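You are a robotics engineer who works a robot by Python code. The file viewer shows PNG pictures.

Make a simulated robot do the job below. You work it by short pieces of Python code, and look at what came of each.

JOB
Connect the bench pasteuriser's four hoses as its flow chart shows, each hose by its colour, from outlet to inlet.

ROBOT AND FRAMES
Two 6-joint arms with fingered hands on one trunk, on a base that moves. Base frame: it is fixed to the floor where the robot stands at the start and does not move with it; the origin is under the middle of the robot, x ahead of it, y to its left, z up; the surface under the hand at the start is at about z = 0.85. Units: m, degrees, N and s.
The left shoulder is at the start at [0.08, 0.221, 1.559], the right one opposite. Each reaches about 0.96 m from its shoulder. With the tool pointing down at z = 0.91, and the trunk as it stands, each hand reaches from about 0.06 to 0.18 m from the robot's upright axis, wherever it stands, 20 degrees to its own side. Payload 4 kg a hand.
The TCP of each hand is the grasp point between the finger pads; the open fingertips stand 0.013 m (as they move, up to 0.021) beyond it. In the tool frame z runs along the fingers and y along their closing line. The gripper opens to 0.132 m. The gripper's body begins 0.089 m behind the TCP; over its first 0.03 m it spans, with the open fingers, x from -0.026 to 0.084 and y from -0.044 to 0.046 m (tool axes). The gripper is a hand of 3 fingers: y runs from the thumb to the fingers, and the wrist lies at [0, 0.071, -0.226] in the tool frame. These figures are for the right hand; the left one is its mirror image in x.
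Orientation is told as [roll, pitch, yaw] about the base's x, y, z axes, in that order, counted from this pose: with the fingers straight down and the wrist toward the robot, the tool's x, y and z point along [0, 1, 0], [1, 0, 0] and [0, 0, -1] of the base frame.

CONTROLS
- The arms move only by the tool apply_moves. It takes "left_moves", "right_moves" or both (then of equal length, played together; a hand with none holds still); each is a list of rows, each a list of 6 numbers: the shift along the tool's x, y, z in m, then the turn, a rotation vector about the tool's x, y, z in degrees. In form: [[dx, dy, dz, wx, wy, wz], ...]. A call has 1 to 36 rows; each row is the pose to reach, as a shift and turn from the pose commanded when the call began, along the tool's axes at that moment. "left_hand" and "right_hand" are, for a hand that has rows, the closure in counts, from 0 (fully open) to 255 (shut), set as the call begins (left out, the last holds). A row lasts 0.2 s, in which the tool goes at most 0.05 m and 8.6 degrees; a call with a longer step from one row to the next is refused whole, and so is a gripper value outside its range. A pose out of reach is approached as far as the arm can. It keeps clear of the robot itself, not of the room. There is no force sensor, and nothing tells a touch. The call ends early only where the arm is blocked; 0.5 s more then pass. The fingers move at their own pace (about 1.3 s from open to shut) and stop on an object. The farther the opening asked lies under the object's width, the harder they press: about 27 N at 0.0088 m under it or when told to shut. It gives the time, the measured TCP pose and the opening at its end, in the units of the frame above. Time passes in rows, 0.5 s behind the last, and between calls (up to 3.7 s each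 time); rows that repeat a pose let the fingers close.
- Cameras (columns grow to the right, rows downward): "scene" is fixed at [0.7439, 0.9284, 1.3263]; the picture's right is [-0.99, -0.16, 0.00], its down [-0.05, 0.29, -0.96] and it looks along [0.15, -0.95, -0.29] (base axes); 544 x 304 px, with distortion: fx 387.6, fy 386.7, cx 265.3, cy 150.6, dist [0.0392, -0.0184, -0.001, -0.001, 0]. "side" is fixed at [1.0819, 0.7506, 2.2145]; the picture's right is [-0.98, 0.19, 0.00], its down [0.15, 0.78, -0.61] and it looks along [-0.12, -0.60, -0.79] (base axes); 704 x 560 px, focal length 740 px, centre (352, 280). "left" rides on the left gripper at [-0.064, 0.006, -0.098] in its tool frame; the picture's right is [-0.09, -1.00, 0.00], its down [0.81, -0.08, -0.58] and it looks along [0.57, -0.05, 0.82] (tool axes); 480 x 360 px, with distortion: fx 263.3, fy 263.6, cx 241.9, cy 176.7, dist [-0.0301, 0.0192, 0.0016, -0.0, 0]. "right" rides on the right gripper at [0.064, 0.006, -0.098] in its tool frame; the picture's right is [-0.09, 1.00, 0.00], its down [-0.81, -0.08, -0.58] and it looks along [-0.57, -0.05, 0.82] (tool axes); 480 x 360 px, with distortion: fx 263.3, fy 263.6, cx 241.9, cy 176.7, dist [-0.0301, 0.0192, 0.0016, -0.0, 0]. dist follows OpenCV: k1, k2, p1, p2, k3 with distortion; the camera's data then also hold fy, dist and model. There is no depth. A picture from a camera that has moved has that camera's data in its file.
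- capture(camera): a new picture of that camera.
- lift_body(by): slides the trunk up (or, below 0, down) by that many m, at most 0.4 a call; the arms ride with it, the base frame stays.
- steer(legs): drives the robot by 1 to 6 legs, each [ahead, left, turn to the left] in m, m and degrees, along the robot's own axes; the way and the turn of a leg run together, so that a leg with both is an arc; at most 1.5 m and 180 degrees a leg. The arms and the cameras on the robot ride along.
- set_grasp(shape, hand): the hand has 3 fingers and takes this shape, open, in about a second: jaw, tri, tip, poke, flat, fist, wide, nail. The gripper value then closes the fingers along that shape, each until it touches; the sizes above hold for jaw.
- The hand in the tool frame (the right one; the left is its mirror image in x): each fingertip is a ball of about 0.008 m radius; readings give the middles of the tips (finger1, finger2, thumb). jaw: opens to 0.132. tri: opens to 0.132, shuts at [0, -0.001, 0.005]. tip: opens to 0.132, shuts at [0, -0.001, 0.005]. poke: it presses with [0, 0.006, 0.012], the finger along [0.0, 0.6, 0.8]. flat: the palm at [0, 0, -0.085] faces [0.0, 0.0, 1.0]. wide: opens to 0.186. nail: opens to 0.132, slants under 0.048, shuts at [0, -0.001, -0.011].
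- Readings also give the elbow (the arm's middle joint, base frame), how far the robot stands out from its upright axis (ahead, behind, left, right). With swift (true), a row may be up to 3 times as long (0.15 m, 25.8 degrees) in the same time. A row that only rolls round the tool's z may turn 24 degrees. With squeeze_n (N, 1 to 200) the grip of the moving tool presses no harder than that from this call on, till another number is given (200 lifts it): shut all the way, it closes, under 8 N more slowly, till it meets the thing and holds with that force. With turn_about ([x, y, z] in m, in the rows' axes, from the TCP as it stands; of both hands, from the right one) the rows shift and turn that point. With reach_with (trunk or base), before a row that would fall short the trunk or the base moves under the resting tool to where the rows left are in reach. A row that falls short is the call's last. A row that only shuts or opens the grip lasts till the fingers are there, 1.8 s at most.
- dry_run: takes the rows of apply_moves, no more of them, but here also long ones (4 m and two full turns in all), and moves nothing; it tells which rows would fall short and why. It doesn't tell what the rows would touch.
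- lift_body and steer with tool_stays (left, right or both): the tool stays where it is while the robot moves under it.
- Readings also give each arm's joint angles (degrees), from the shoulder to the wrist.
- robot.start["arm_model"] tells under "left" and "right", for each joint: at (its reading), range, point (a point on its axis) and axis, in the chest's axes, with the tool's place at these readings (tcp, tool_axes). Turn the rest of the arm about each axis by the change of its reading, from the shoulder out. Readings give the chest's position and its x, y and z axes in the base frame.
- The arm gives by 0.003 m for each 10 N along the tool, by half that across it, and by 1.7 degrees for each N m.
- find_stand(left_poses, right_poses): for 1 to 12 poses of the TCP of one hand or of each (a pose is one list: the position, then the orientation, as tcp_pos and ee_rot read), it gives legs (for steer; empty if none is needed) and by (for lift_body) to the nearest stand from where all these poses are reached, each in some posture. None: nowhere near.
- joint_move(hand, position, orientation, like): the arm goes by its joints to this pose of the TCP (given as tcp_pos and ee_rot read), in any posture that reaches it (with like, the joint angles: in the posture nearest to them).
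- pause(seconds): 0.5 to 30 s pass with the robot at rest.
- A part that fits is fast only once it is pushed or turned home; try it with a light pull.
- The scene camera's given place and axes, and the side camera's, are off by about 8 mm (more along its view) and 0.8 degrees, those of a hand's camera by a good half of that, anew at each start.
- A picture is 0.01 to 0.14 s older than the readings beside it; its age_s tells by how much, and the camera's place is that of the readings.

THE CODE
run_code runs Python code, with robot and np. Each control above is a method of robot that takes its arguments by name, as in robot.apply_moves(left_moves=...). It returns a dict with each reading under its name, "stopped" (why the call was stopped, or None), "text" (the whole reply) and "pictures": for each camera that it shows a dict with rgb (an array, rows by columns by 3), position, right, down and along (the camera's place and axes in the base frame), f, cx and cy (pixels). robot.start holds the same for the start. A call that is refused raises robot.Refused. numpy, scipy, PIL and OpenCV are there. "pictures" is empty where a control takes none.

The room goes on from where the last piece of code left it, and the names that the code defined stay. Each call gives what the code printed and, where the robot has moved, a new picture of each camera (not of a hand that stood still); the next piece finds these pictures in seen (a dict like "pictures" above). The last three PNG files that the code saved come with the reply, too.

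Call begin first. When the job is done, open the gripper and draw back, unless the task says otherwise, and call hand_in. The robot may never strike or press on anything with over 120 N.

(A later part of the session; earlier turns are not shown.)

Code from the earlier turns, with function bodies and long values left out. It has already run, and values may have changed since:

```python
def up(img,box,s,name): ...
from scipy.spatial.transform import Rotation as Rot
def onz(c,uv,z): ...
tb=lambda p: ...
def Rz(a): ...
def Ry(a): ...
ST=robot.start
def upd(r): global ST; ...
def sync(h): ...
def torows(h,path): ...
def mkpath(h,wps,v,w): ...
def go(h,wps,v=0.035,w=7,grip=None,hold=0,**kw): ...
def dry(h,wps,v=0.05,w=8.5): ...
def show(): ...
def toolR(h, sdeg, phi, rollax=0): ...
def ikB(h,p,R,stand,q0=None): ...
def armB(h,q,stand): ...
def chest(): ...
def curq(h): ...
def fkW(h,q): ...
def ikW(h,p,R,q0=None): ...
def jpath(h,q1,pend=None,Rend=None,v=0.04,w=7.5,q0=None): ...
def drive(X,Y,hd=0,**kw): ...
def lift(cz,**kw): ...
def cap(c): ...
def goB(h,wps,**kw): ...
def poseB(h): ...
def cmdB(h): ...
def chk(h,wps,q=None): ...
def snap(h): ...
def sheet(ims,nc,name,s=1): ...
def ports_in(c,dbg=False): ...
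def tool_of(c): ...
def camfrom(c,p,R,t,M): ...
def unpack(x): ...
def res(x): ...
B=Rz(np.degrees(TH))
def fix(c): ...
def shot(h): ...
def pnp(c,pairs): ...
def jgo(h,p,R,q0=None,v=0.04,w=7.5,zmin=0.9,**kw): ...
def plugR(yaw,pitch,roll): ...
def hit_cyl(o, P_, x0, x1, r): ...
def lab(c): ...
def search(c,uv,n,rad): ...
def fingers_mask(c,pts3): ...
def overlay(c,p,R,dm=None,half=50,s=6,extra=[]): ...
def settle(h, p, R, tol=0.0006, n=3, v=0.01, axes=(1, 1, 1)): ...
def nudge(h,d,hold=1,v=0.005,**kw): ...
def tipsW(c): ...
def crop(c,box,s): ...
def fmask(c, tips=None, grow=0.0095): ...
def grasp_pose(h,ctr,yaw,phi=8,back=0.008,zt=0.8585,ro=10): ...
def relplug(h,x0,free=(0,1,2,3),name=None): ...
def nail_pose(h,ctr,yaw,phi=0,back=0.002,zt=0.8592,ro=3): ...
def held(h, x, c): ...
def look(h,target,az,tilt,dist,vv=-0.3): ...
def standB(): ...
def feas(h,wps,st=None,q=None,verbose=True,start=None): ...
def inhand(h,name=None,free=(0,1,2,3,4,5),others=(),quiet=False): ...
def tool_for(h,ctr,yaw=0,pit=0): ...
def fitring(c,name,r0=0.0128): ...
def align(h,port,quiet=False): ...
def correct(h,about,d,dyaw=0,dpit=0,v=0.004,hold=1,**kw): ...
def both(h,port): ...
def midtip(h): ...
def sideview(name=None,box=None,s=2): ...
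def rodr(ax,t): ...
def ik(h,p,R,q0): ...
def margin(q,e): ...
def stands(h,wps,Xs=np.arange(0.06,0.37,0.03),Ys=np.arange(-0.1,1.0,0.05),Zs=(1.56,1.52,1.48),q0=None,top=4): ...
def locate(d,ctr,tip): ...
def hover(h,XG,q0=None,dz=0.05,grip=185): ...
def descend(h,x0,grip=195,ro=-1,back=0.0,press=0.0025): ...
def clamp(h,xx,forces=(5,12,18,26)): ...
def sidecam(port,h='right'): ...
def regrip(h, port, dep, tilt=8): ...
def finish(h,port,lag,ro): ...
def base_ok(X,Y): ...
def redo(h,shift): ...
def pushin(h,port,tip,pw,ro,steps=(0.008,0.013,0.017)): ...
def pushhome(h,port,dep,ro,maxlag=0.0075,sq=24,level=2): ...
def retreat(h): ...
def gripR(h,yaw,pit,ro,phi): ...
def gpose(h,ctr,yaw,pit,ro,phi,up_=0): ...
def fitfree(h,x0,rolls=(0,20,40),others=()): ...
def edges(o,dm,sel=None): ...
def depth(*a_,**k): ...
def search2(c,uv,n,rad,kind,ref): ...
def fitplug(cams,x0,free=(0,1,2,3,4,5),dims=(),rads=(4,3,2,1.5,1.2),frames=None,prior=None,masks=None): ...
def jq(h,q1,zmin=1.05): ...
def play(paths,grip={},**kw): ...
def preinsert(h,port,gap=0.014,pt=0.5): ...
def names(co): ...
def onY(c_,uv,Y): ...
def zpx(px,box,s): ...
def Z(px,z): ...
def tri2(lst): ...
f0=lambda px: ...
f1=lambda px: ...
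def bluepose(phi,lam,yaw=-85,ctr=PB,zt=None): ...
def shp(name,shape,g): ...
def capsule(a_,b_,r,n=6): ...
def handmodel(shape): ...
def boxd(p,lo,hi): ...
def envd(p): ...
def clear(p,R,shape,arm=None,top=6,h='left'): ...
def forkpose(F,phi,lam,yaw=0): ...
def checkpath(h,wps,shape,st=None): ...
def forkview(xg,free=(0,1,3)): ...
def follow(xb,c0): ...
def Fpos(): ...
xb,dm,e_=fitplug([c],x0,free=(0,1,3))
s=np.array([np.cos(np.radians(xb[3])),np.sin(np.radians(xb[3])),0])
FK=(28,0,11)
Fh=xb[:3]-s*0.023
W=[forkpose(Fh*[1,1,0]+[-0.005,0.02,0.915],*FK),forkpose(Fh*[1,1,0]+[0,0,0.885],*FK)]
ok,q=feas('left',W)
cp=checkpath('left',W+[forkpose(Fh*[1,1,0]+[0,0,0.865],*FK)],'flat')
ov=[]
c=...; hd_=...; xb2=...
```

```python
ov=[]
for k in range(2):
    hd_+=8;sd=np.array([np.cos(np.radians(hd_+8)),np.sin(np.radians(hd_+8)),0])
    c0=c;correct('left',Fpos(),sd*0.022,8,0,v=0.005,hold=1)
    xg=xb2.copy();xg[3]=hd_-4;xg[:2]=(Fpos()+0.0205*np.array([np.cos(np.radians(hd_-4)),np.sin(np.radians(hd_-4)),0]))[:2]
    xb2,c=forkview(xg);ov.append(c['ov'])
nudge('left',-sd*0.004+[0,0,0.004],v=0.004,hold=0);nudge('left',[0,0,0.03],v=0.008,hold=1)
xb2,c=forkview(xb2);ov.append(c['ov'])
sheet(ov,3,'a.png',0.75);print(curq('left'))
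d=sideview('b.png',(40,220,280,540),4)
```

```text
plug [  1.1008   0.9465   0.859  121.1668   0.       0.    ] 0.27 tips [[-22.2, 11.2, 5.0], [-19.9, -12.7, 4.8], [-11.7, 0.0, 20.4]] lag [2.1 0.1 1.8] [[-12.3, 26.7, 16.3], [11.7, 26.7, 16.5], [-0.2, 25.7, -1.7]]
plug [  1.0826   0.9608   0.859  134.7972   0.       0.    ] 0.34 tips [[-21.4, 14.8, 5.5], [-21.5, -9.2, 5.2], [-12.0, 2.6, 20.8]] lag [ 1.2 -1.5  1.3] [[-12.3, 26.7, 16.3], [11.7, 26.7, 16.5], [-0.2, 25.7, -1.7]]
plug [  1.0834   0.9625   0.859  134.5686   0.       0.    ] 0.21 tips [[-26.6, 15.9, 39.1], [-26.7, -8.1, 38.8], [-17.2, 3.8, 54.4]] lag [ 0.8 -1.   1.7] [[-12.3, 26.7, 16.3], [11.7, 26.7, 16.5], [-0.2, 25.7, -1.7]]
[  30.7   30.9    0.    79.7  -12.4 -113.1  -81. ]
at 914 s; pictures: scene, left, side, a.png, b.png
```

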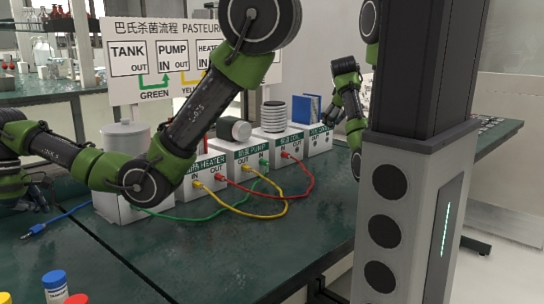

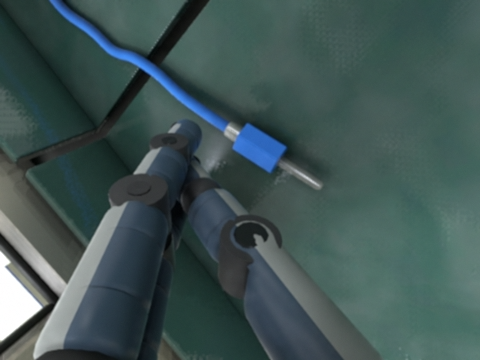

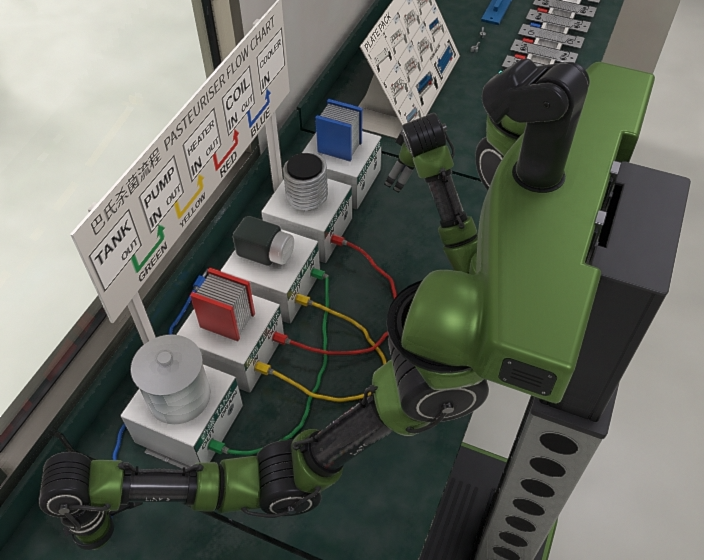

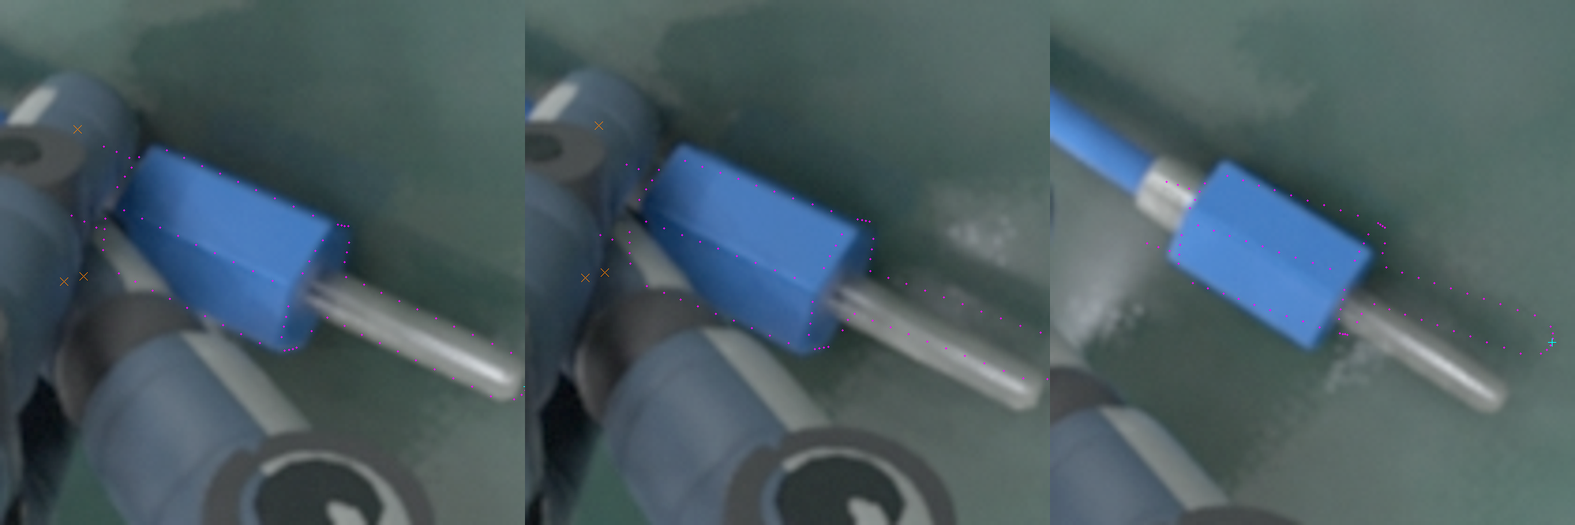

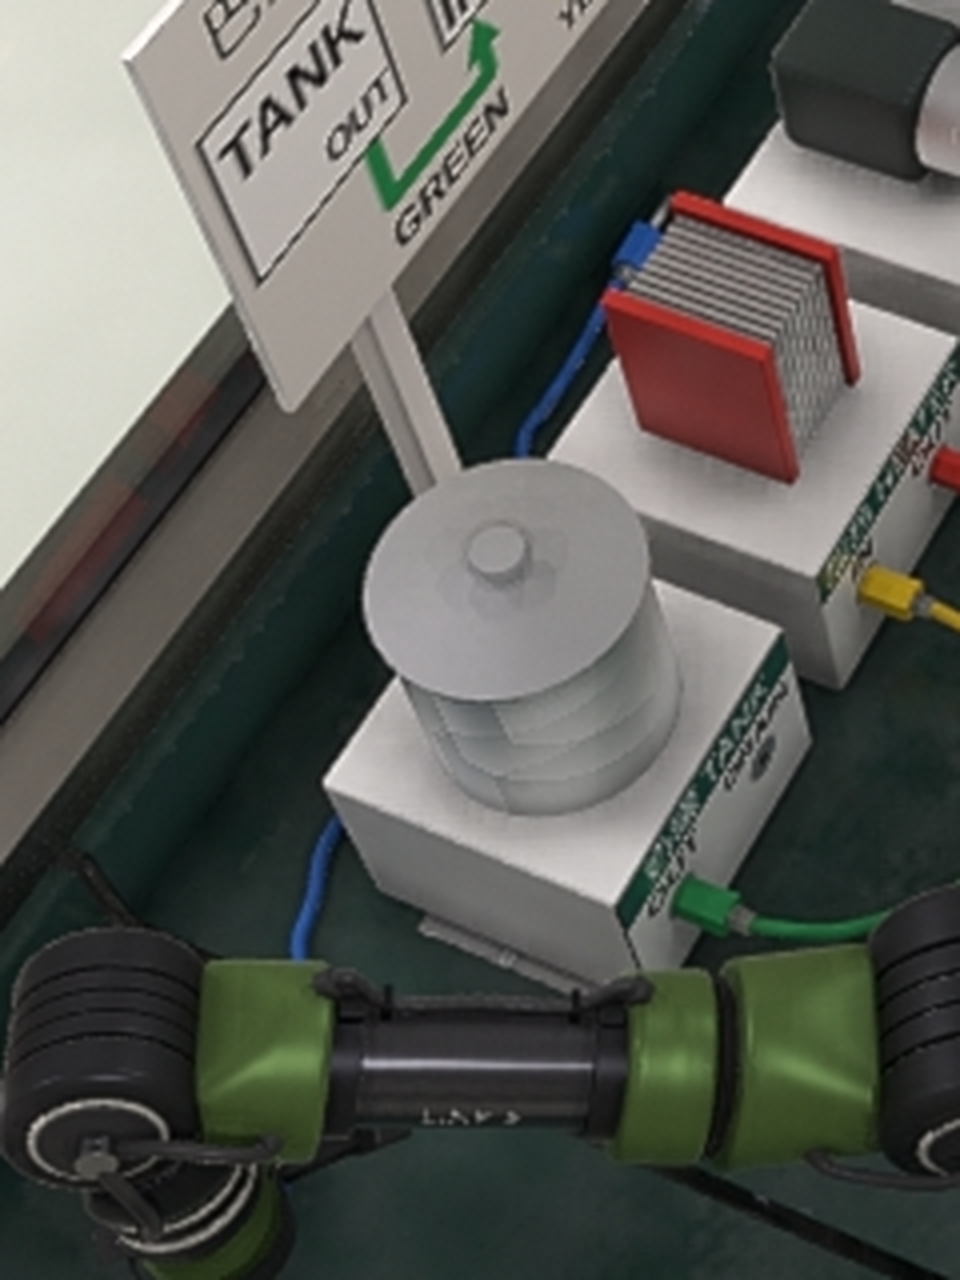

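```python
x0=locate(c,(259,150),(322,187));xb,dm,e_=fitplug([c],x0,free=(0,1,3));print(x0,xb,e_)
bz=(40,220,280,540);print('tail',locate(d,zpx((637,248),bz,4),zpx((672,200),bz,4)),[tb(onz(d,zpx(px,bz,4),.854)).round(3) for px in ((545,405),(523,450),(335,822))])
def holdpose(ctr,heading,rho,pit=0):
    # reversed grip: camera on the stem side; rho turns the fingers toward the thumb side
    R=toolR('left',heading-180,pit,rho);return np.array(ctr)+R[:,2]*0.0115,R
st=standB();q=np.array([20,30,0,80,-10,-60,-150.])
for ctr,hdg,rho,cz in [((xb[0],xb[1],0.95),xb[3],0,1.35),((xb[0],xb[1],0.859),xb[3],0,1.35),((1.10,0.96,0.95),125,5,1.35),((1.12,0.95,1.05),125,15,1.35),((1.12,0.95,1.05),125,15,1.45),((1.13,0.95,1.15),128,20,1.45),((1.13,0.95,1.27),128,20,1.57),((1.12,0.96,1.38),130,30,1.57),((1.08,0.99,1.50),135,40,1.57),((0.95,1.0,1.50),140,45,1.57),((0.95,0.72,1.50),110,45,1.57)]:
    p,R=holdpose(ctr,hdg,rho);s_=(st[0],st[1],st[2],cz);q,e=ikB('left',p,R,s_,q);print(np.round(ctr,2),round(hdg),rho,cz,q.round(0),round(e,1),clear(p,R,'nail',armB('left',q,s_),3))
```

```text
[  1.0866   0.963    0.859  121.0285   0.       0.    ] [  1.0852   0.962    0.859  118.2849   0.       0.    ] 0.36298204038252013
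tail [  1.2113   0.412    0.859  -91.1503   0.       0.    ] [array([1.205, 0.525, 0.854]), array([1.2  , 0.556, 0.854]), array([1.168, 0.787, 0.854])]
[1.09 0.96 0.95] 118 0 1.35 [  25.   25.    0.   95.   -2.  -80. -172.] 22.2 [('thumb-mull', 81), ('thumb-sill', 87), ('fore-cyl', 91)]
[1.09 0.96 0.86] 118 0 1.35 [  25.   21.    0.   85.   -2.  -66. -172.] 20.6 [('palm-bench', 77), ('thumb-rim', 77), ('thumb-mull', 81)]
[1.1  0.96 0.95] 125 5 1.35 [  23.   24.    0.   95.   -8.  -75. -170.] 0.0 [('thumb-mull', 73), ('fore-cyl', 74), ('wrist-cyl', 75)]
[1.12 0.95 1.05] 125 15 1.35 [  20.   27.    0.  105.  -12.  -79. -169.] 0.0 [('thumb-mull', 58), ('fore-cyl', 82), ('palm-mull', 95)]
[1.12 0.95 1.05] 125 15 1.45 [  20.   20.    0.   98.  -13.  -64. -166.] 0.0 [('thumb-mull', 58), ('palm-mull', 95), ('fing-cyl', 101)]
[1.13 0.95 1.15] 128 20 1.45 [  19.   26.    0.  105.  -17.  -73. -165.] 0.0 [('thumb-mull', 53), ('palm-mull', 92), ('thumb-glass', 98)]
[1.13 0.95 1.27] 128 20 1.57 [  19.   26.    0.  105.  -17.  -73. -165.] 0.0 [('thumb-mull', 53), ('palm-mull', 92), ('thumb-glass', 98)]
[1.12 0.96 1.38] 130 30 1.57 [  18.   31.    0.  115.  -21.  -78. -168.] 0.0 [('thumb-mull', 71), ('palm-mull', 114), ('thumb-glass', 116)]
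[1.08 0.99 1.5 ] 135 40 1.57 [  21.   39.    0.  123.  -24.  -84. -172.] 3.8 [('thumb-mull', 121), ('fing-mull', 152), ('palm-mull', 161)]
[0.95 1.   1.5 ] 140 45 1.57 [  28.   30.    0.  145.  -22.  -90. -172.] 23.6 [('elbow-cyl', 221), ('upper-cyl', 236), ('fore-cyl', 246)]
[0.95 0.72 1.5 ] 110 45 1.57 [ -17.   26.    0.  147.  -39. -100. -172.] 84.9 [('elbow-cyl', 215), ('upper-cyl', 230), ('thumb-sign', 240)]
at 914 s; pictures: none, as the robot has not moved
```

```python
TY=-54.5
gp,gR=nail_pose('left',xb,TY,back=0,ro=-1)
W=[(np.array([1.085,0.965,0.955]),toolR('left',-20,5,10)),(gp+[0,0,0.10],gR)]
ok,q=feas('left',W+[(gp,gR)]);cp=checkpath('left',W,'flat');print(cp);assert ok and cp[0][1]>25
goB('left',W,v=0.02,w=6)
upd(robot.set_grasp(shape='jaw',hand='left'));upd(robot.set_grasp(shape='nail',hand='left'));sync('left')
goB('left',[(gp+[0,0,0.05],gR)],grip=185,v=0.015,hold=4,squeeze_n=30)
xx,c=relplug('left',xb,free=(0,1,3));sheet([c['ov']],1,'a.png',1);print(curq('left'))
```

```text
left [0.49 0.49 0.35 1.35] [1.085 0.965 0.955] [  19.   22.    0.   99.  -34.  -83. -135.] 0.0 True
left [0.49 0.49 0.35 1.35] [1.0854 0.9621 0.9477] [  24.   25.    0.   96.   -7.  -81. -171.] 0.0 False
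left [0.49 0.49 0.35 1.35] [1.0854 0.9621 0.8477] [  24.   20.    0.   86.   -8.  -66. -169.] 0.0 False
[('wrist-cyl', 45), ('fore-cyl', 46), ('palm-cyl', 71), ('elbow-bench', 104), ('palm-mull', 107)]
Traceback (most recent call last):
  File "code179", line 4, in <module>
    ok,q=feas('left',W+[(gp,gR)]);cp=checkpath('left',W,'flat');print(cp);assert ok and cp[0][1]>25
                                                                                 ^^^^^^^^^^^^^^^^^^
AssertionError
at 914 s; pictures: none, as the robot has not moved
```

```python
s=np.array([np.cos(np.radians(xb[3])),np.sin(np.radians(xb[3])),0])
Fh=xb[:3]-s*0.024;FK=(28,0,xb[3]-90+4)
offc=cmdB('left')[0]-poseB('left')[0]
def fp(F,FK): 
    p,R=forkpose(F,*FK);return p+offc,R
W=[fp(Fh*[1,1,0]+[0,0,0.882],FK)]
ok,q=feas('left',W);goB('left',W,v=0.008,w=4,hold=1)
xb2,c=forkview(xb);ov=[c['ov']]
T_=np.array(ST['left_fingertips'])@c['R'].T+c['p'];mid=tb(T_[:2].mean(0));s=np.array([np.cos(np.radians(xb2[3])),np.sin(np.radians(xb2[3])),0])
tg=xb2[:3]-s*0.023+[0,0,0.005];print((tg-mid)*1000)
nudge('left',tg-mid,v=0.005,hold=1)
xb2,c=forkview(xb2);ov.append(c['ov']);sheet(ov,2,'a.png',0.8)
```

```text
left [0.49 0.49 0.35 1.35] [1.0808 0.9657 0.8867] [  31.   33.    0.   74.  -13. -107.  -92.] 0.0 True
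plug [  1.0864   0.9616   0.859  118.9807   0.       0.    ] 0.34 tips [[-25.3, 13.5, 24.4], [-24.0, -10.5, 24.2], [-15.2, 2.0, 39.8]] lag [ 0.3 -0.2  1.5] [[-12.3, 26.7, 16.3], [11.7, 26.7, 16.5], [-0.2, 25.7, -1.7]]
[  0.5398   2.1827 -19.2764]
plug [  1.0863   0.9618   0.859  117.9671   0.       0.    ] 0.33 tips [[-25.5, 12.0, 5.7], [-23.7, -11.9, 5.5], [-15.2, 0.7, 21.1]] lag [0.  1.3 0.9] [[-12.3, 26.7, 16.3], [11.7, 26.7, 16.5], [-0.2, 25.7, -1.7]]
at 918 s; pictures: scene, left, side, a.png
```

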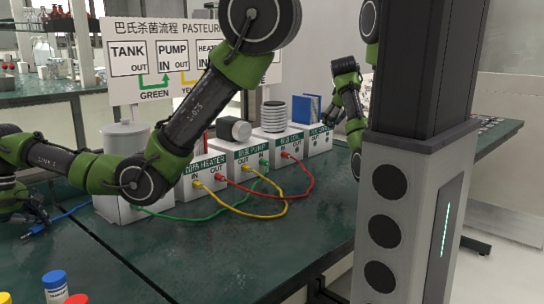

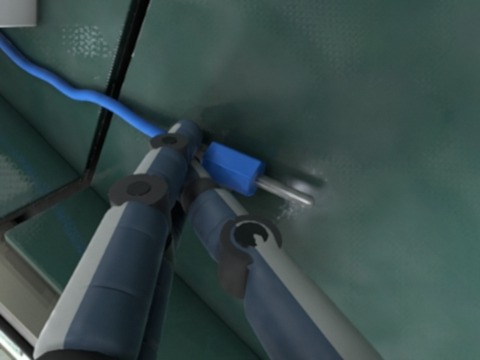

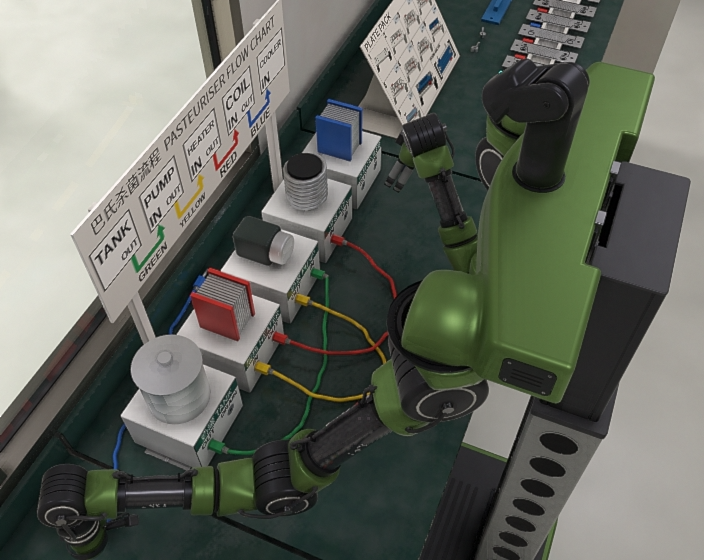

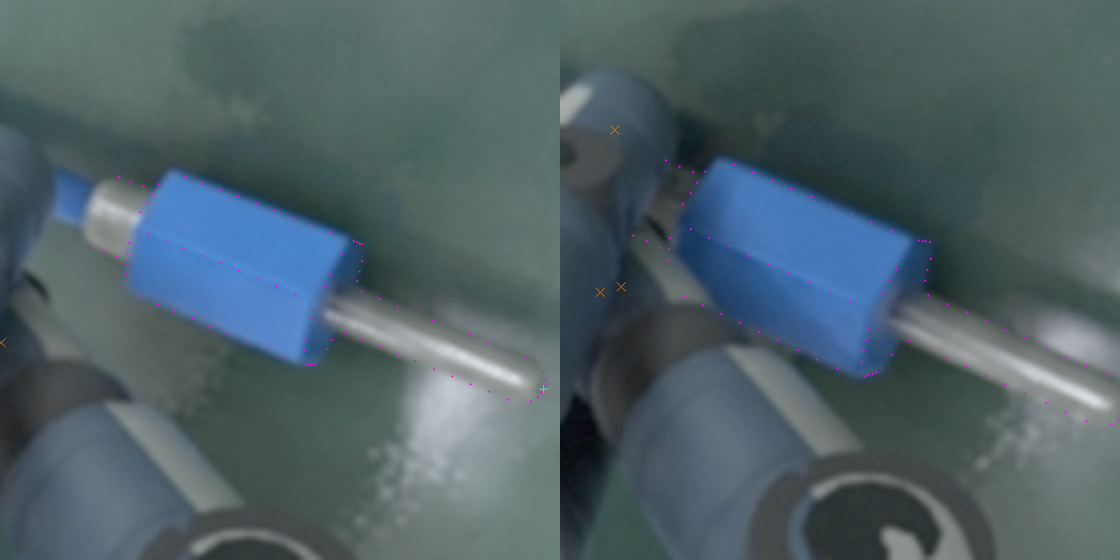

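```python
ov=[]
for hdg,ln,dyw in ((140,0.02,4),(165,0.025,4),(175,0.025,0)):
    sd=np.array([np.cos(np.radians(hdg)),np.sin(np.radians(hdg)),0])
    pc,Rc_=cmdB('left');ok,q=feas('left',[(pc+sd*ln,Rz(dyw)@Rc_)]);assert ok
    correct('left',Fpos(),sd*ln,dyw,0,v=0.005,hold=1)
    c=shot('left');ov.append(c['rgb'])
nudge('left',np.array([0.003,-0.003,0.004]),v=0.004,hold=0)
pc,Rc_=cmdB('left');W=[(pc+[0.005,0,0.03],Ry(-6)@Rc_)];ok,q=feas('left',W);assert ok
goB('left',W,v=0.008,w=2,hold=1);c=shot('left');ov.append(c['rgb']);sheet(ov,2,'a.png',1.3)
```

```text
left [0.49 0.49 0.35 1.35] [1.066  0.9807 0.8674] [  33.   31.    0.   74.  -13. -105.  -90.] 0.0 True
left [0.49 0.49 0.35 1.35] [1.0401 0.986  0.8674] [  35.   27.    0.   80.  -13. -108.  -88.] 0.0 True
left [0.49 0.49 0.35 1.35] [1.0135 0.9868 0.8674] [  36.   24.    0.   85.  -13. -109.  -91.] 0.0 True
left [0.49 0.49 0.35 1.35] [1.0215 0.9838 0.9014] [  37.   23.    0.   92.   -9. -110.  -90.] 0.0 True
at 926 s; pictures: scene, left, side, a.png
```

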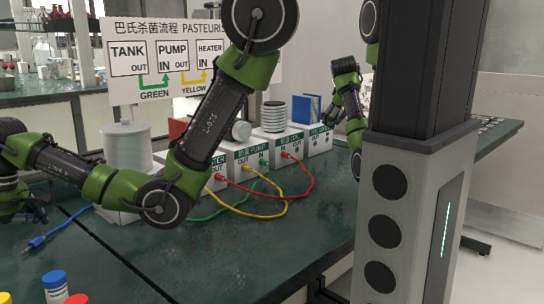

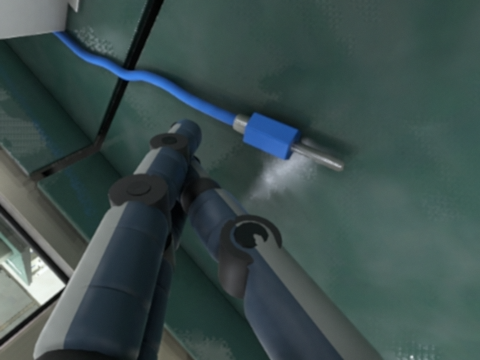

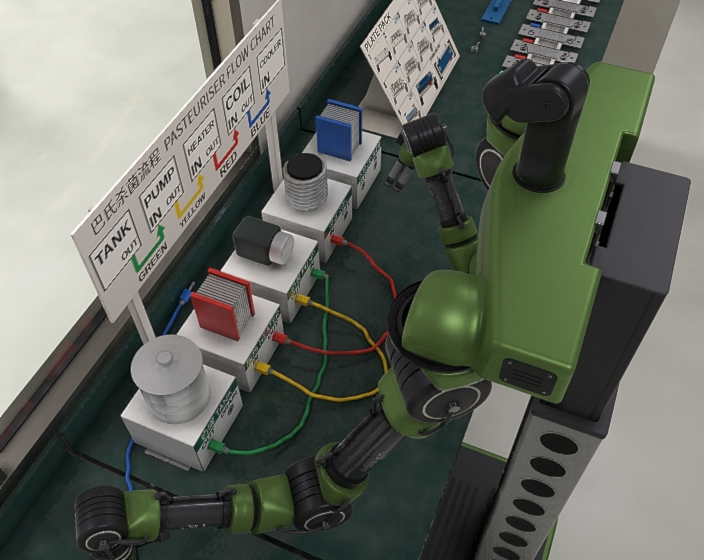

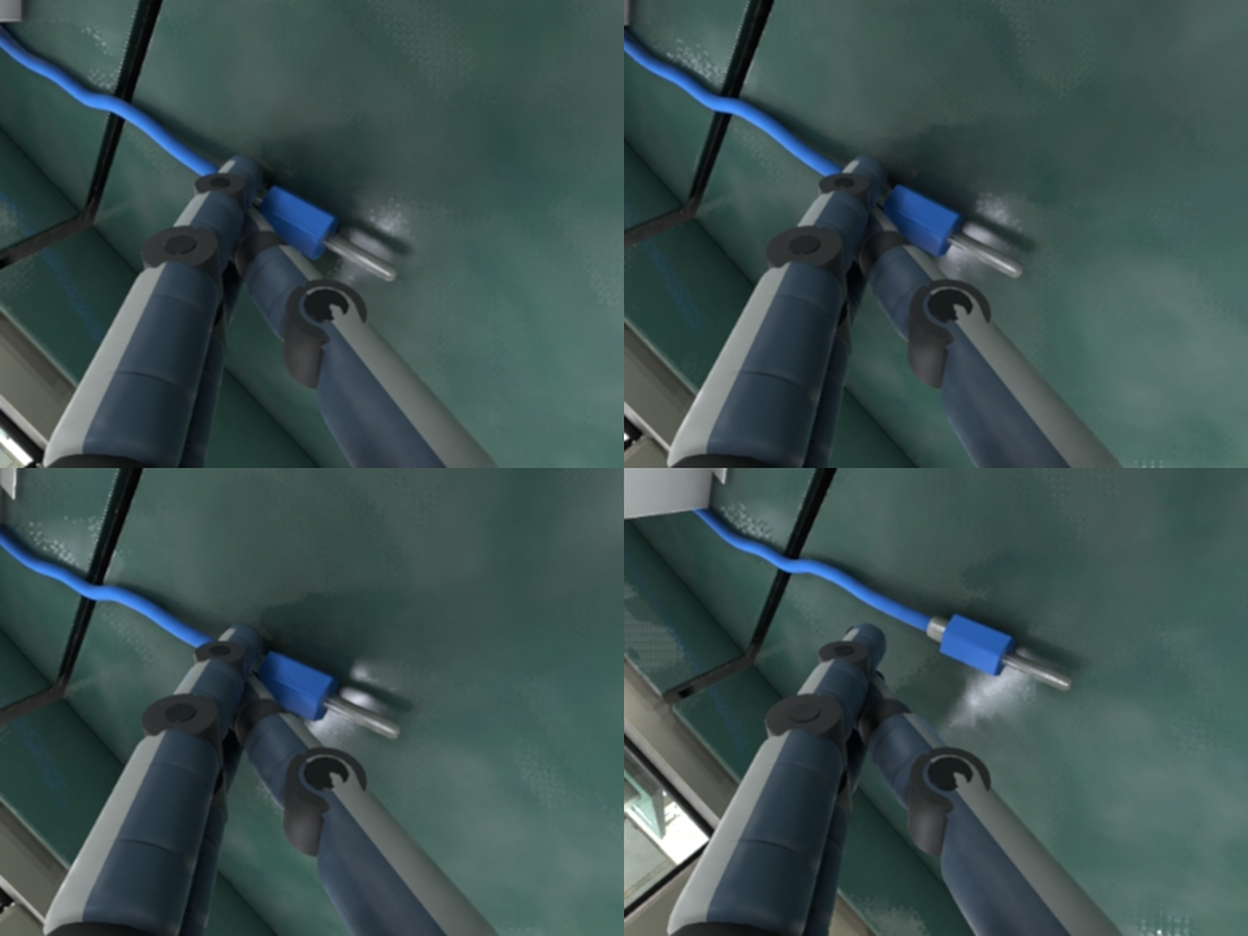

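```python
x0=locate(c,(272,135),(343,167));xb,dm,e_=fitplug([c],x0,free=(0,1,3));print(x0,xb,e_)
for TY in (xb[3]-180,xb[3]-175,xb[3]-170):
    gp,gR=nail_pose('left',xb,TY,back=0,ro=-1)
    q,e=ikB('left',gp,gR,standB(),np.array([20,30,0,80,-10,-60,-150.]));print(TY,q.round(0),e,clear(gp,gR,'nail',armB('left',q,standB()),3))
for TY in (-75,-70):
    gp,gR=nail_pose('left',xb,TY,back=0,ro=-1)
    q,e=ikB('left',gp,gR,standB(),np.array([20,30,0,80,10,-60,160.]));print(TY,q.round(0),e)
```

```text
[  1.0194   0.9826   0.859  124.0005   0.       0.    ] [  1.0202   0.9826   0.859  124.6501   0.       0.    ] 0.3869889541386738
-55.34992205597722 [  30.   13.    0.   96.   -3.  -68. -172.] 14.963079115391704 [('palm-bench', 76), ('elbow-bench', 80), ('cam-bench', 88)]
-50.34992205597722 [  29.   13.    0.   96.   -7.  -69. -170.] 0.003870347215801881 [('palm-bench', 76), ('elbow-bench', 80), ('cam-bench', 88)]
-45.34992205597722 [  29.   13.    0.   96.  -11.  -70. -164.] 0.003711395385851123 [('palm-bench', 76), ('elbow-bench', 80), ('cam-bench', 88)]
-75 [ 33.  13.   0.  96.  13. -70. 161.] 0.0075922916493516976
-70 [ 33.  13.   0.  96.   9. -69. 167.] 0.00767066114124326
at 926 s; pictures: none, as the robot has not moved
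```

```python
gp,gR=nail_pose('left',xb,-44,back=0,ro=-1)
W=[(np.array([1.03,0.975,0.95]),toolR('left',-15,8,10)),(gp+[0,0,0.10],gR)]
ok,q=feas('left',W);cp=checkpath('left',W,'flat');print(cp);assert ok and cp[0][1]>25
goB('left',W,v=0.02,w=6)
drive(0.35,0.485,tool_stays='left');lift(1.40,tool_stays='left');print(standB(),poseB('left')[0])
upd(robot.set_grasp(shape='jaw',hand='left'));upd(robot.set_grasp(shape='nail',hand='left'));sync('left')
gp,gR=nail_pose('left',xb,xb[3]-178,back=0,ro=-1)
ok,q=feas('left',[(gp+[0,0,0.05],gR),(gp,gR)]);assert ok
goB('left',[(gp+[0,0,0.05],gR)],grip=185,v=0.015,hold=4,squeeze_n=30)
xx,c=relplug('left',xb,free=(0,1,3));sheet([c['ov']],1,'a.png',1);print(curq('left'))
```

```text
left [0.49 0.49 0.35 1.35] [1.03  0.975 0.95 ] [  22.   15.    0.  109.  -33.  -84. -134.] 0.0 True
left [0.49 0.49 0.35 1.35] [1.0204 0.9827 0.9477] [  28.   19.    0.  106.  -11.  -85. -166.] 0.0 True
[('wrist-cyl', 64), ('fore-cyl', 76), ('elbow-bench', 84), ('palm-cyl', 90), ('palm-tubes', 98)]
(np.float64(0.3519863463768983), np.float64(0.48015753869354394), np.float64(0.34516820549254135), 1.4007) [1.018  0.9836 0.946 ]
left [0.35 0.48 0.35 1.4 ] [1.0204 0.9827 0.8977] [  24.   33.    0.   65.  -10.  -59. -165.] 0.0 True
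left [0.35 0.48 0.35 1.4 ] [1.0204 0.9827 0.8477] [  24.   33.    0.   57.  -11.  -50. -164.] 0.0 True
plug [  1.0201   0.9813   0.859  124.9894   0.       0.    ] 0.4 tips [[12.0, 25.3, 48.6], [-11.8, 24.6, 48.3], [2.9, -27.6, 50.8]] open 0.0365
[  23.4   32.7    0.    66.7   -9.6  -59.1 -165. ]
at 940 s; pictures: scene, right, left, side, a.png
```

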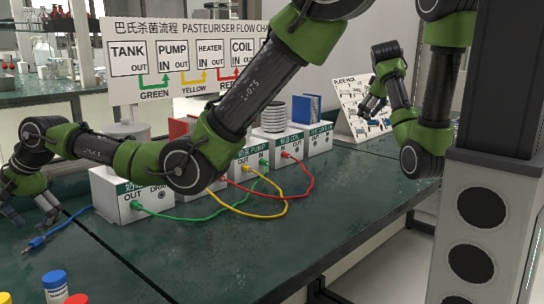

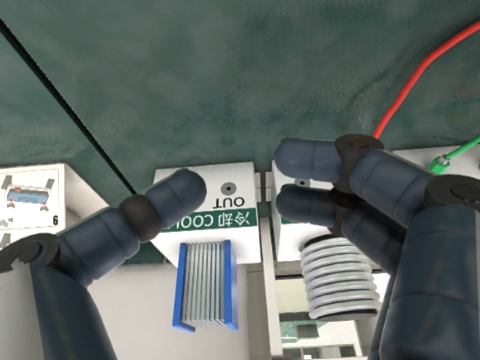

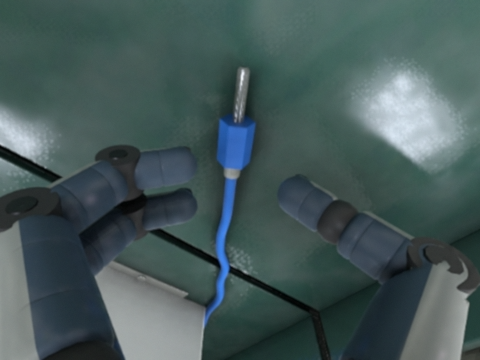

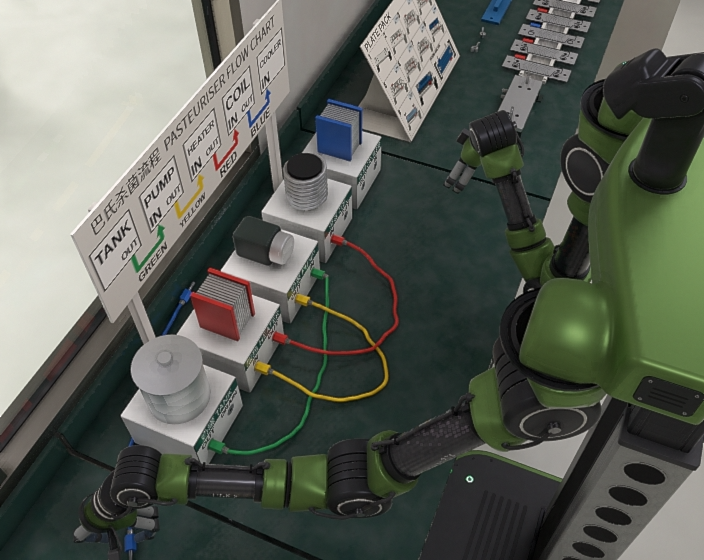

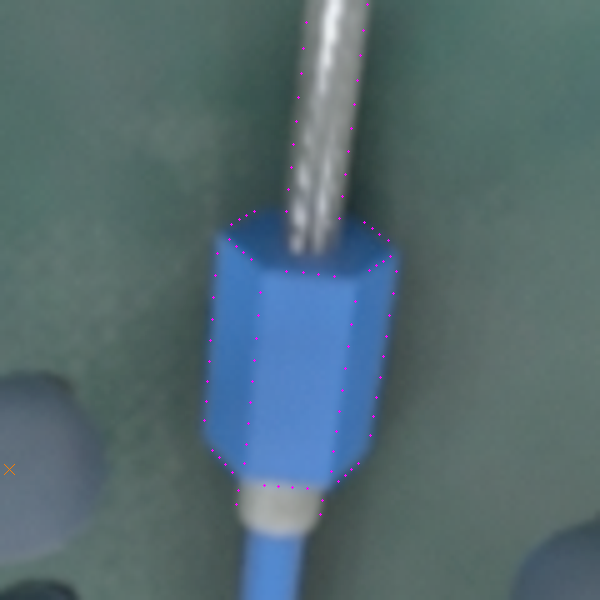

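```python
def descendR(h,x0,grip=195,ro=-1,back=0.0,press=0.002):
    xx,c=relplug(h,x0,free=(0,1,3))
    gp,gR=nail_pose(h,xx,xx[3]-180,back=-back,ro=ro)
    pc,Rc_=cmdB(h);off=pc-tb(c['p']);dR=gR@(B.T@c['R']).T
    goB(h,[(gp+[0,0,0.015]+off,dR@Rc_)],v=0.01,w=4,grip=grip,hold=2)
    xx,c=relplug(h,xx,free=(0,1,2,3))
    gp,gR=nail_pose(h,xx,xx[3]-180,back=-back,ro=ro,zt=xx[2]+0.0005);d=gp-tb(c['p']);dy=Rot.from_matrix(gR@(B.T@c['R']).T).as_rotvec(degrees=True)[2]
    print('corr',(d*1000).round(1),round(dy,1))
    correct(h,poseB(h)[0],d*[1,1,0]+[0,0,-0.003],dy,0,hold=0)
    nudge(h,[0,0,d[2]+0.003-press],v=0.004,hold=1)
    xx,c=relplug(h,xx,free=(0,1,2,3));return xx,c
xx,c=descendR('left',xx,back=0.0);sheet([c['ov']],1,'a.png',1)
```

```text
plug [  1.0202   0.9814   0.859  125.0276   0.       0.    ] 0.37 tips [[12.0, 25.3, 48.6], [-11.8, 24.6, 48.3], [2.9, -27.6, 50.8]] open 0.0365
plug [  1.0205   0.9811   0.858  124.8756   0.       0.    ] 0.47 tips [[12.7, 23.3, 16.2], [-11.7, 23.6, 15.7], [1.5, -24.5, 17.5]] open 0.0312
corr [  0.2  -0.8 -16.1] -0.1
plug [  1.02     0.9812   0.8566 125.0478   0.       0.    ] 0.51 tips [[10.9, 24.0, 1.0], [-13.5, 24.6, 0.4], [-1.8, -22.9, 3.4]] open 0.0319
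at 944 s; pictures: scene, left, side, a.png
```

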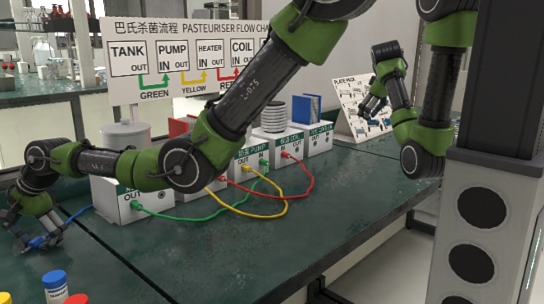

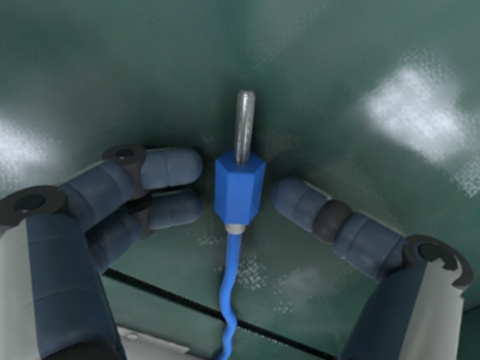

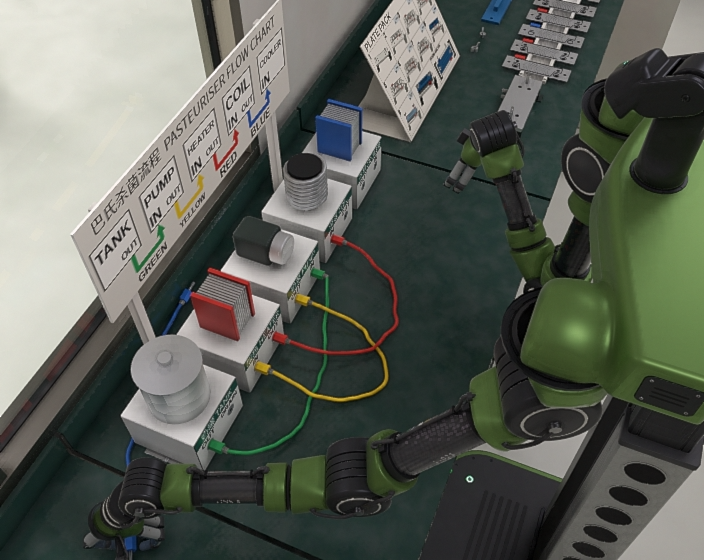

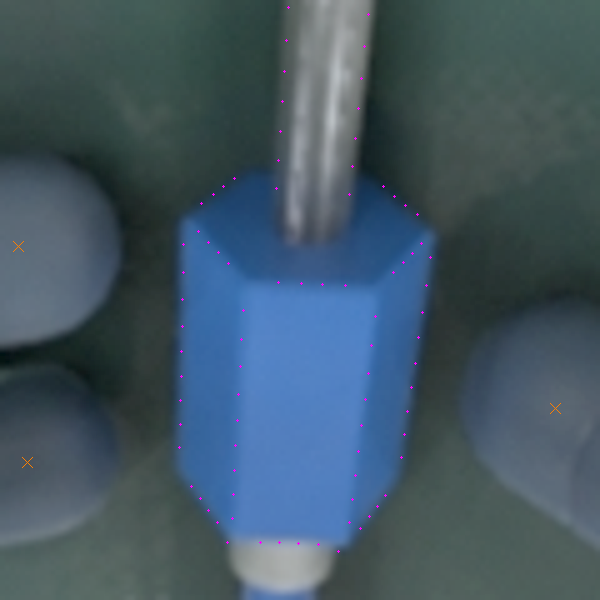

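```python
print((cmdB('left')[0]-poseB('left')[0])*1000)
s=np.array([np.cos(np.radians(xx[3])),np.sin(np.radians(xx[3])),0])
nudge('left',s*0.0007+[0,0,-0.001],hold=1);print((cmdB('left')[0]-poseB('left')[0])*1000)
xx[2]=0.858
xx,c=clamp('left',xx)
```

```text
[-0.2572 -0.2429 -1.3093]
[-0.824   0.2168 -3.3093]
plug [  1.022    0.981    0.8561 125.9102   0.       0.    ] 0.34 tips [[13.3, 16.8, 1.8], [-10.5, 16.9, 1.7], [1.2, -16.6, 4.0]] open 0.0188
plug [  1.0226   0.9803   0.8602 124.2055   2.109    1.0076] 0.36 tips [[13.9, 17.3, 4.0], [-9.9, 16.8, 3.0], [2.8, -16.4, 5.5]] open 0.0179
plug [  1.0225   0.9808   0.8613 123.5241   1.4693   6.37  ] 0.24 tips [[13.2, 16.4, 2.5], [-10.2, 16.0, 3.1], [2.7, -16.2, 4.3]] open 0.017
plug [  1.0226   0.9802   0.8609 123.4257   1.6192   7.0205] 0.32 tips [[13.7, 16.2, 2.8], [-9.7, 15.8, 3.5], [2.4, -15.3, 5.2]] open 0.0163
plug [  1.0225   0.9802   0.8613 123.2514   1.0868   7.5919] 0.28 tips [[13.1, 16.2, 3.6], [-9.8, 15.7, 3.2], [2.1, -14.7, 4.9]] open 0.0157
at 955 s; pictures: scene, left, side, a.png
```

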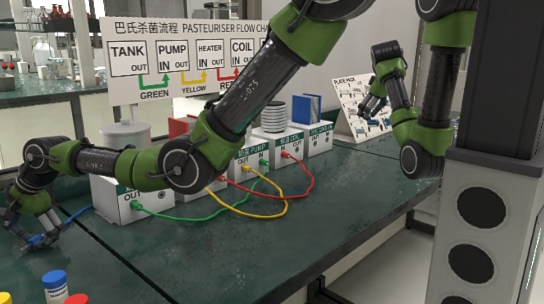

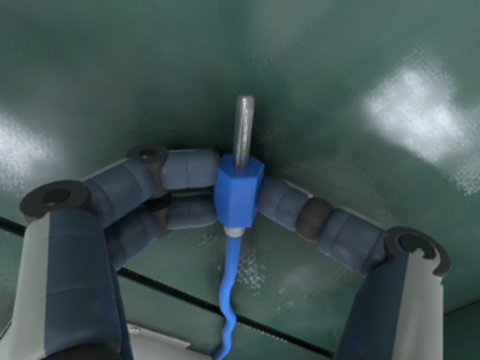

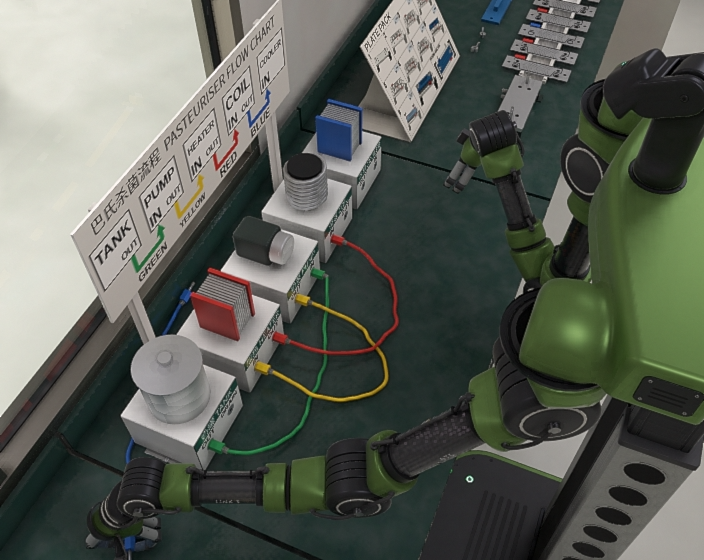

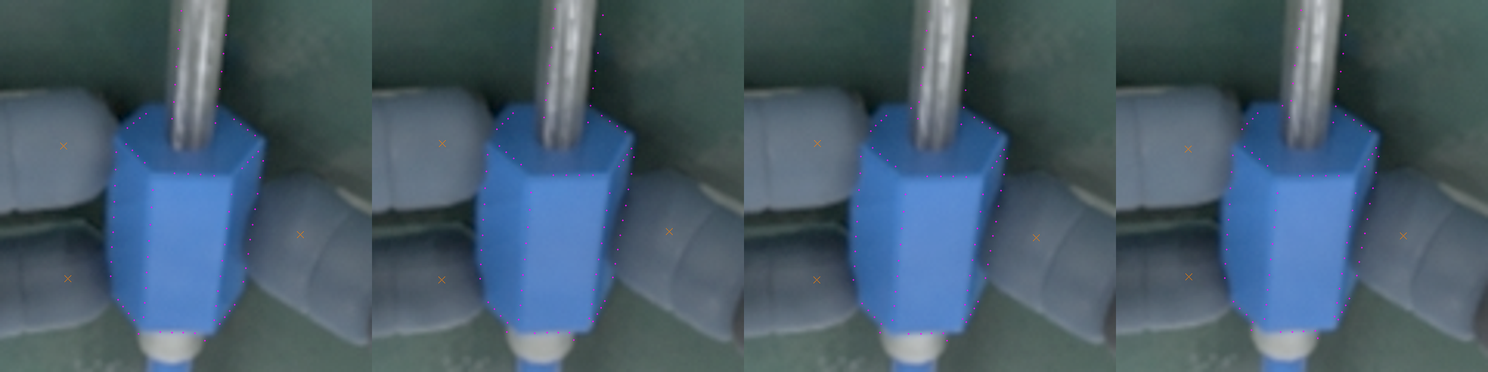

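```python
st=standB();q=curq('left')
for ctr,hdg,rho,cz in [((1.03,0.98,0.90),125,0,1.40),((1.07,0.97,0.98),125,5,1.40),((1.11,0.96,1.06),125,12,1.40),((1.12,0.96,1.14),125,18,1.40),((1.12,0.96,1.22),125,18,1.48),((1.12,0.96,1.31),125,18,1.57),((1.11,0.98,1.40),130,30,1.57),((1.08,1.0,1.50),135,40,1.57),((0.95,1.0,1.50),140,45,1.57),((0.93,0.6,1.50),115,45,1.57),((0.93,0.4,1.50),100,45,1.57)]:
    p,R=holdpose(ctr,hdg,rho);s_=(st[0],st[1],st[2],cz);q,e=ikB('left',p,R,s_,q);print(np.round(ctr,2),round(hdg),rho,cz,q.round(0),round(e,1),clear(p,R,'nail',armB('left',q,s_),3))
W=[holdpose((1.03,0.98,0.90),125,0),holdpose((1.07,0.97,0.98),125,5)]
ok,q=feas('left',W);assert ok
goB('left',W,v=0.012,w=3,hold=1)
xx,c=inhand('left');sheet([c['ov']],1,'a.png',1)
```

```text
[1.03 0.98 0.9 ] 125 0 1.4 [  23.   35.    0.   61.   -9.  -57. -167.] 0.0 [('wrist-cyl', 106), ('fing-tank', 117), ('palm-bench', 118)]
[1.07 0.97 0.98] 125 5 1.4 [  21.   39.    0.   66.  -11.  -61. -165.] 0.0 [('wrist-cyl', 103), ('thumb-mull', 103), ('fing-tank', 112)]
[1.11 0.96 1.06] 125 12 1.4 [  18.   44.    0.   69.  -15.  -63. -163.] 0.0 [('thumb-mull', 67), ('palm-mull', 99), ('fing-cyl', 110)]
[1.12 0.96 1.14] 125 18 1.4 [  17.   47.    0.   76.  -16.  -66. -164.] 0.0 [('thumb-mull', 60), ('palm-mull', 98), ('thumb-glass', 105)]
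[1.12 0.96 1.22] 125 18 1.48 [  17.   47.    0.   76.  -16.  -66. -164.] 0.0 [('thumb-mull', 60), ('palm-mull', 98), ('thumb-glass', 105)]
[1.12 0.96 1.31] 125 18 1.57 [  17.   47.    0.   76.  -16.  -66. -164.] 0.0 [('thumb-mull', 60), ('palm-mull', 98), ('thumb-glass', 105)]
[1.11 0.98 1.4 ] 130 30 1.57 [  17.   47.    0.   86.  -23.  -67. -162.] 0.0 [('thumb-mull', 81), ('palm-mull', 121), ('thumb-glass', 126)]
[1.08 1.   1.5 ] 135 40 1.57 [  17.   50.    0.   95.  -29.  -69. -164.] 0.0 [('thumb-mull', 121), ('fing-mull', 152), ('palm-mull', 160)]
[0.95 1.   1.5 ] 140 45 1.57 [  20.   37.    0.  122.  -31.  -77. -170.] 0.0 [('thumb-mull', 257), ('fing-mull', 279), ('palm-mull', 292)]
[0.93 0.6  1.5 ] 115 45 1.57 [ -31.   34.    0.  131.  -55.  -86. -167.] 0.0 [('thumb-sign', 256), ('fing-sign', 260), ('thumb-glass', 315)]
[0.93 0.4  1.5 ] 100 45 1.57 [ -48.   40.    0.  114.  -59.  -82. -158.] 0.0 [('thumb-sign', 254), ('fing-sign', 264), ('thumb-glass', 313)]
left [0.35 0.48 0.35 1.4 ] [1.03   0.98   0.8885] [  23.   35.    0.   61.   -9.  -57. -167.] 0.0 True
left [0.35 0.48 0.35 1.4 ] [1.0708 0.9706 0.9685] [  21.   39.    0.   66.  -11.  -62. -165.] 0.0 True
plug [  1.0744   0.9699   0.9768 125.4326  -0.1424   6.1798] 0.21 tips [[14.1, 15.9, 3.0], [-8.8, 16.0, 3.1], [2.3, -14.4, 6.7]] open 0.0156
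at 958 s; pictures: scene, left, side, a.png
```

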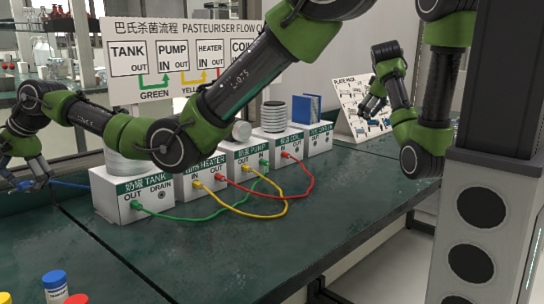

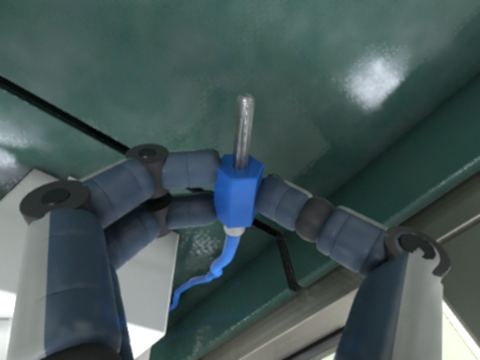

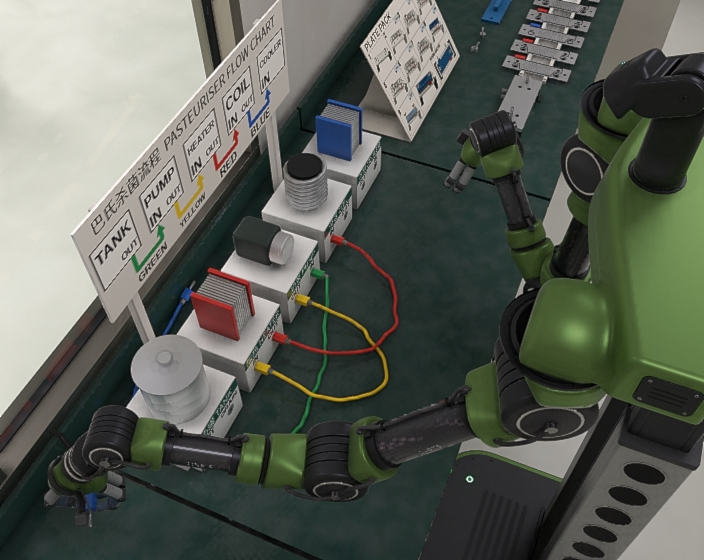

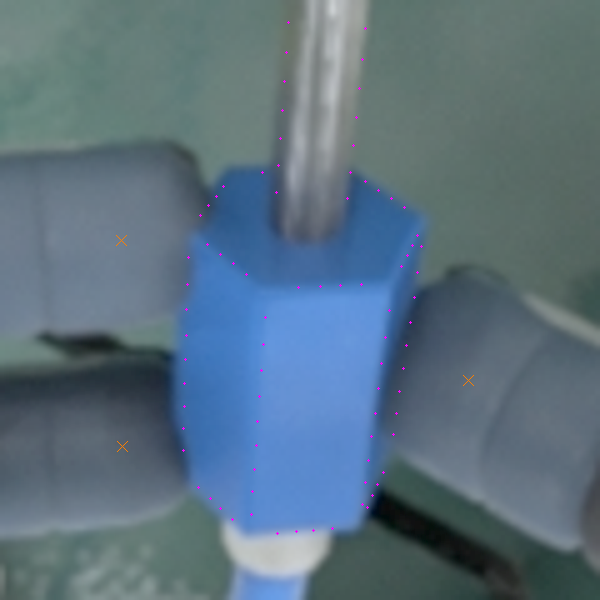

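```python
W=[holdpose((1.115,0.96,1.06),125,12),holdpose((1.13,0.955,1.14),125,18)]
ok,q=feas('left',W);assert ok
goB('left',W,v=0.012,w=3,hold=1)
c=shot('left');print(ST['left_opening']);up(c['rgb'],(160,80,320,260),4,'a.png')
d=sideview('b.png',(20,240,240,520),4)
```

```text
left [0.35 0.48 0.35 1.4 ] [1.117  0.9614 1.0488] [  18.   45.    0.   67.  -15.  -62. -162.] 0.0 True
left [0.35 0.48 0.35 1.4 ] [1.1329 0.957  1.1291] [  16.   48.    0.   73.  -17.  -65. -163.] 0.0 True
0.0152
at 963 s; pictures: scene, left, side, a.png, b.png
```

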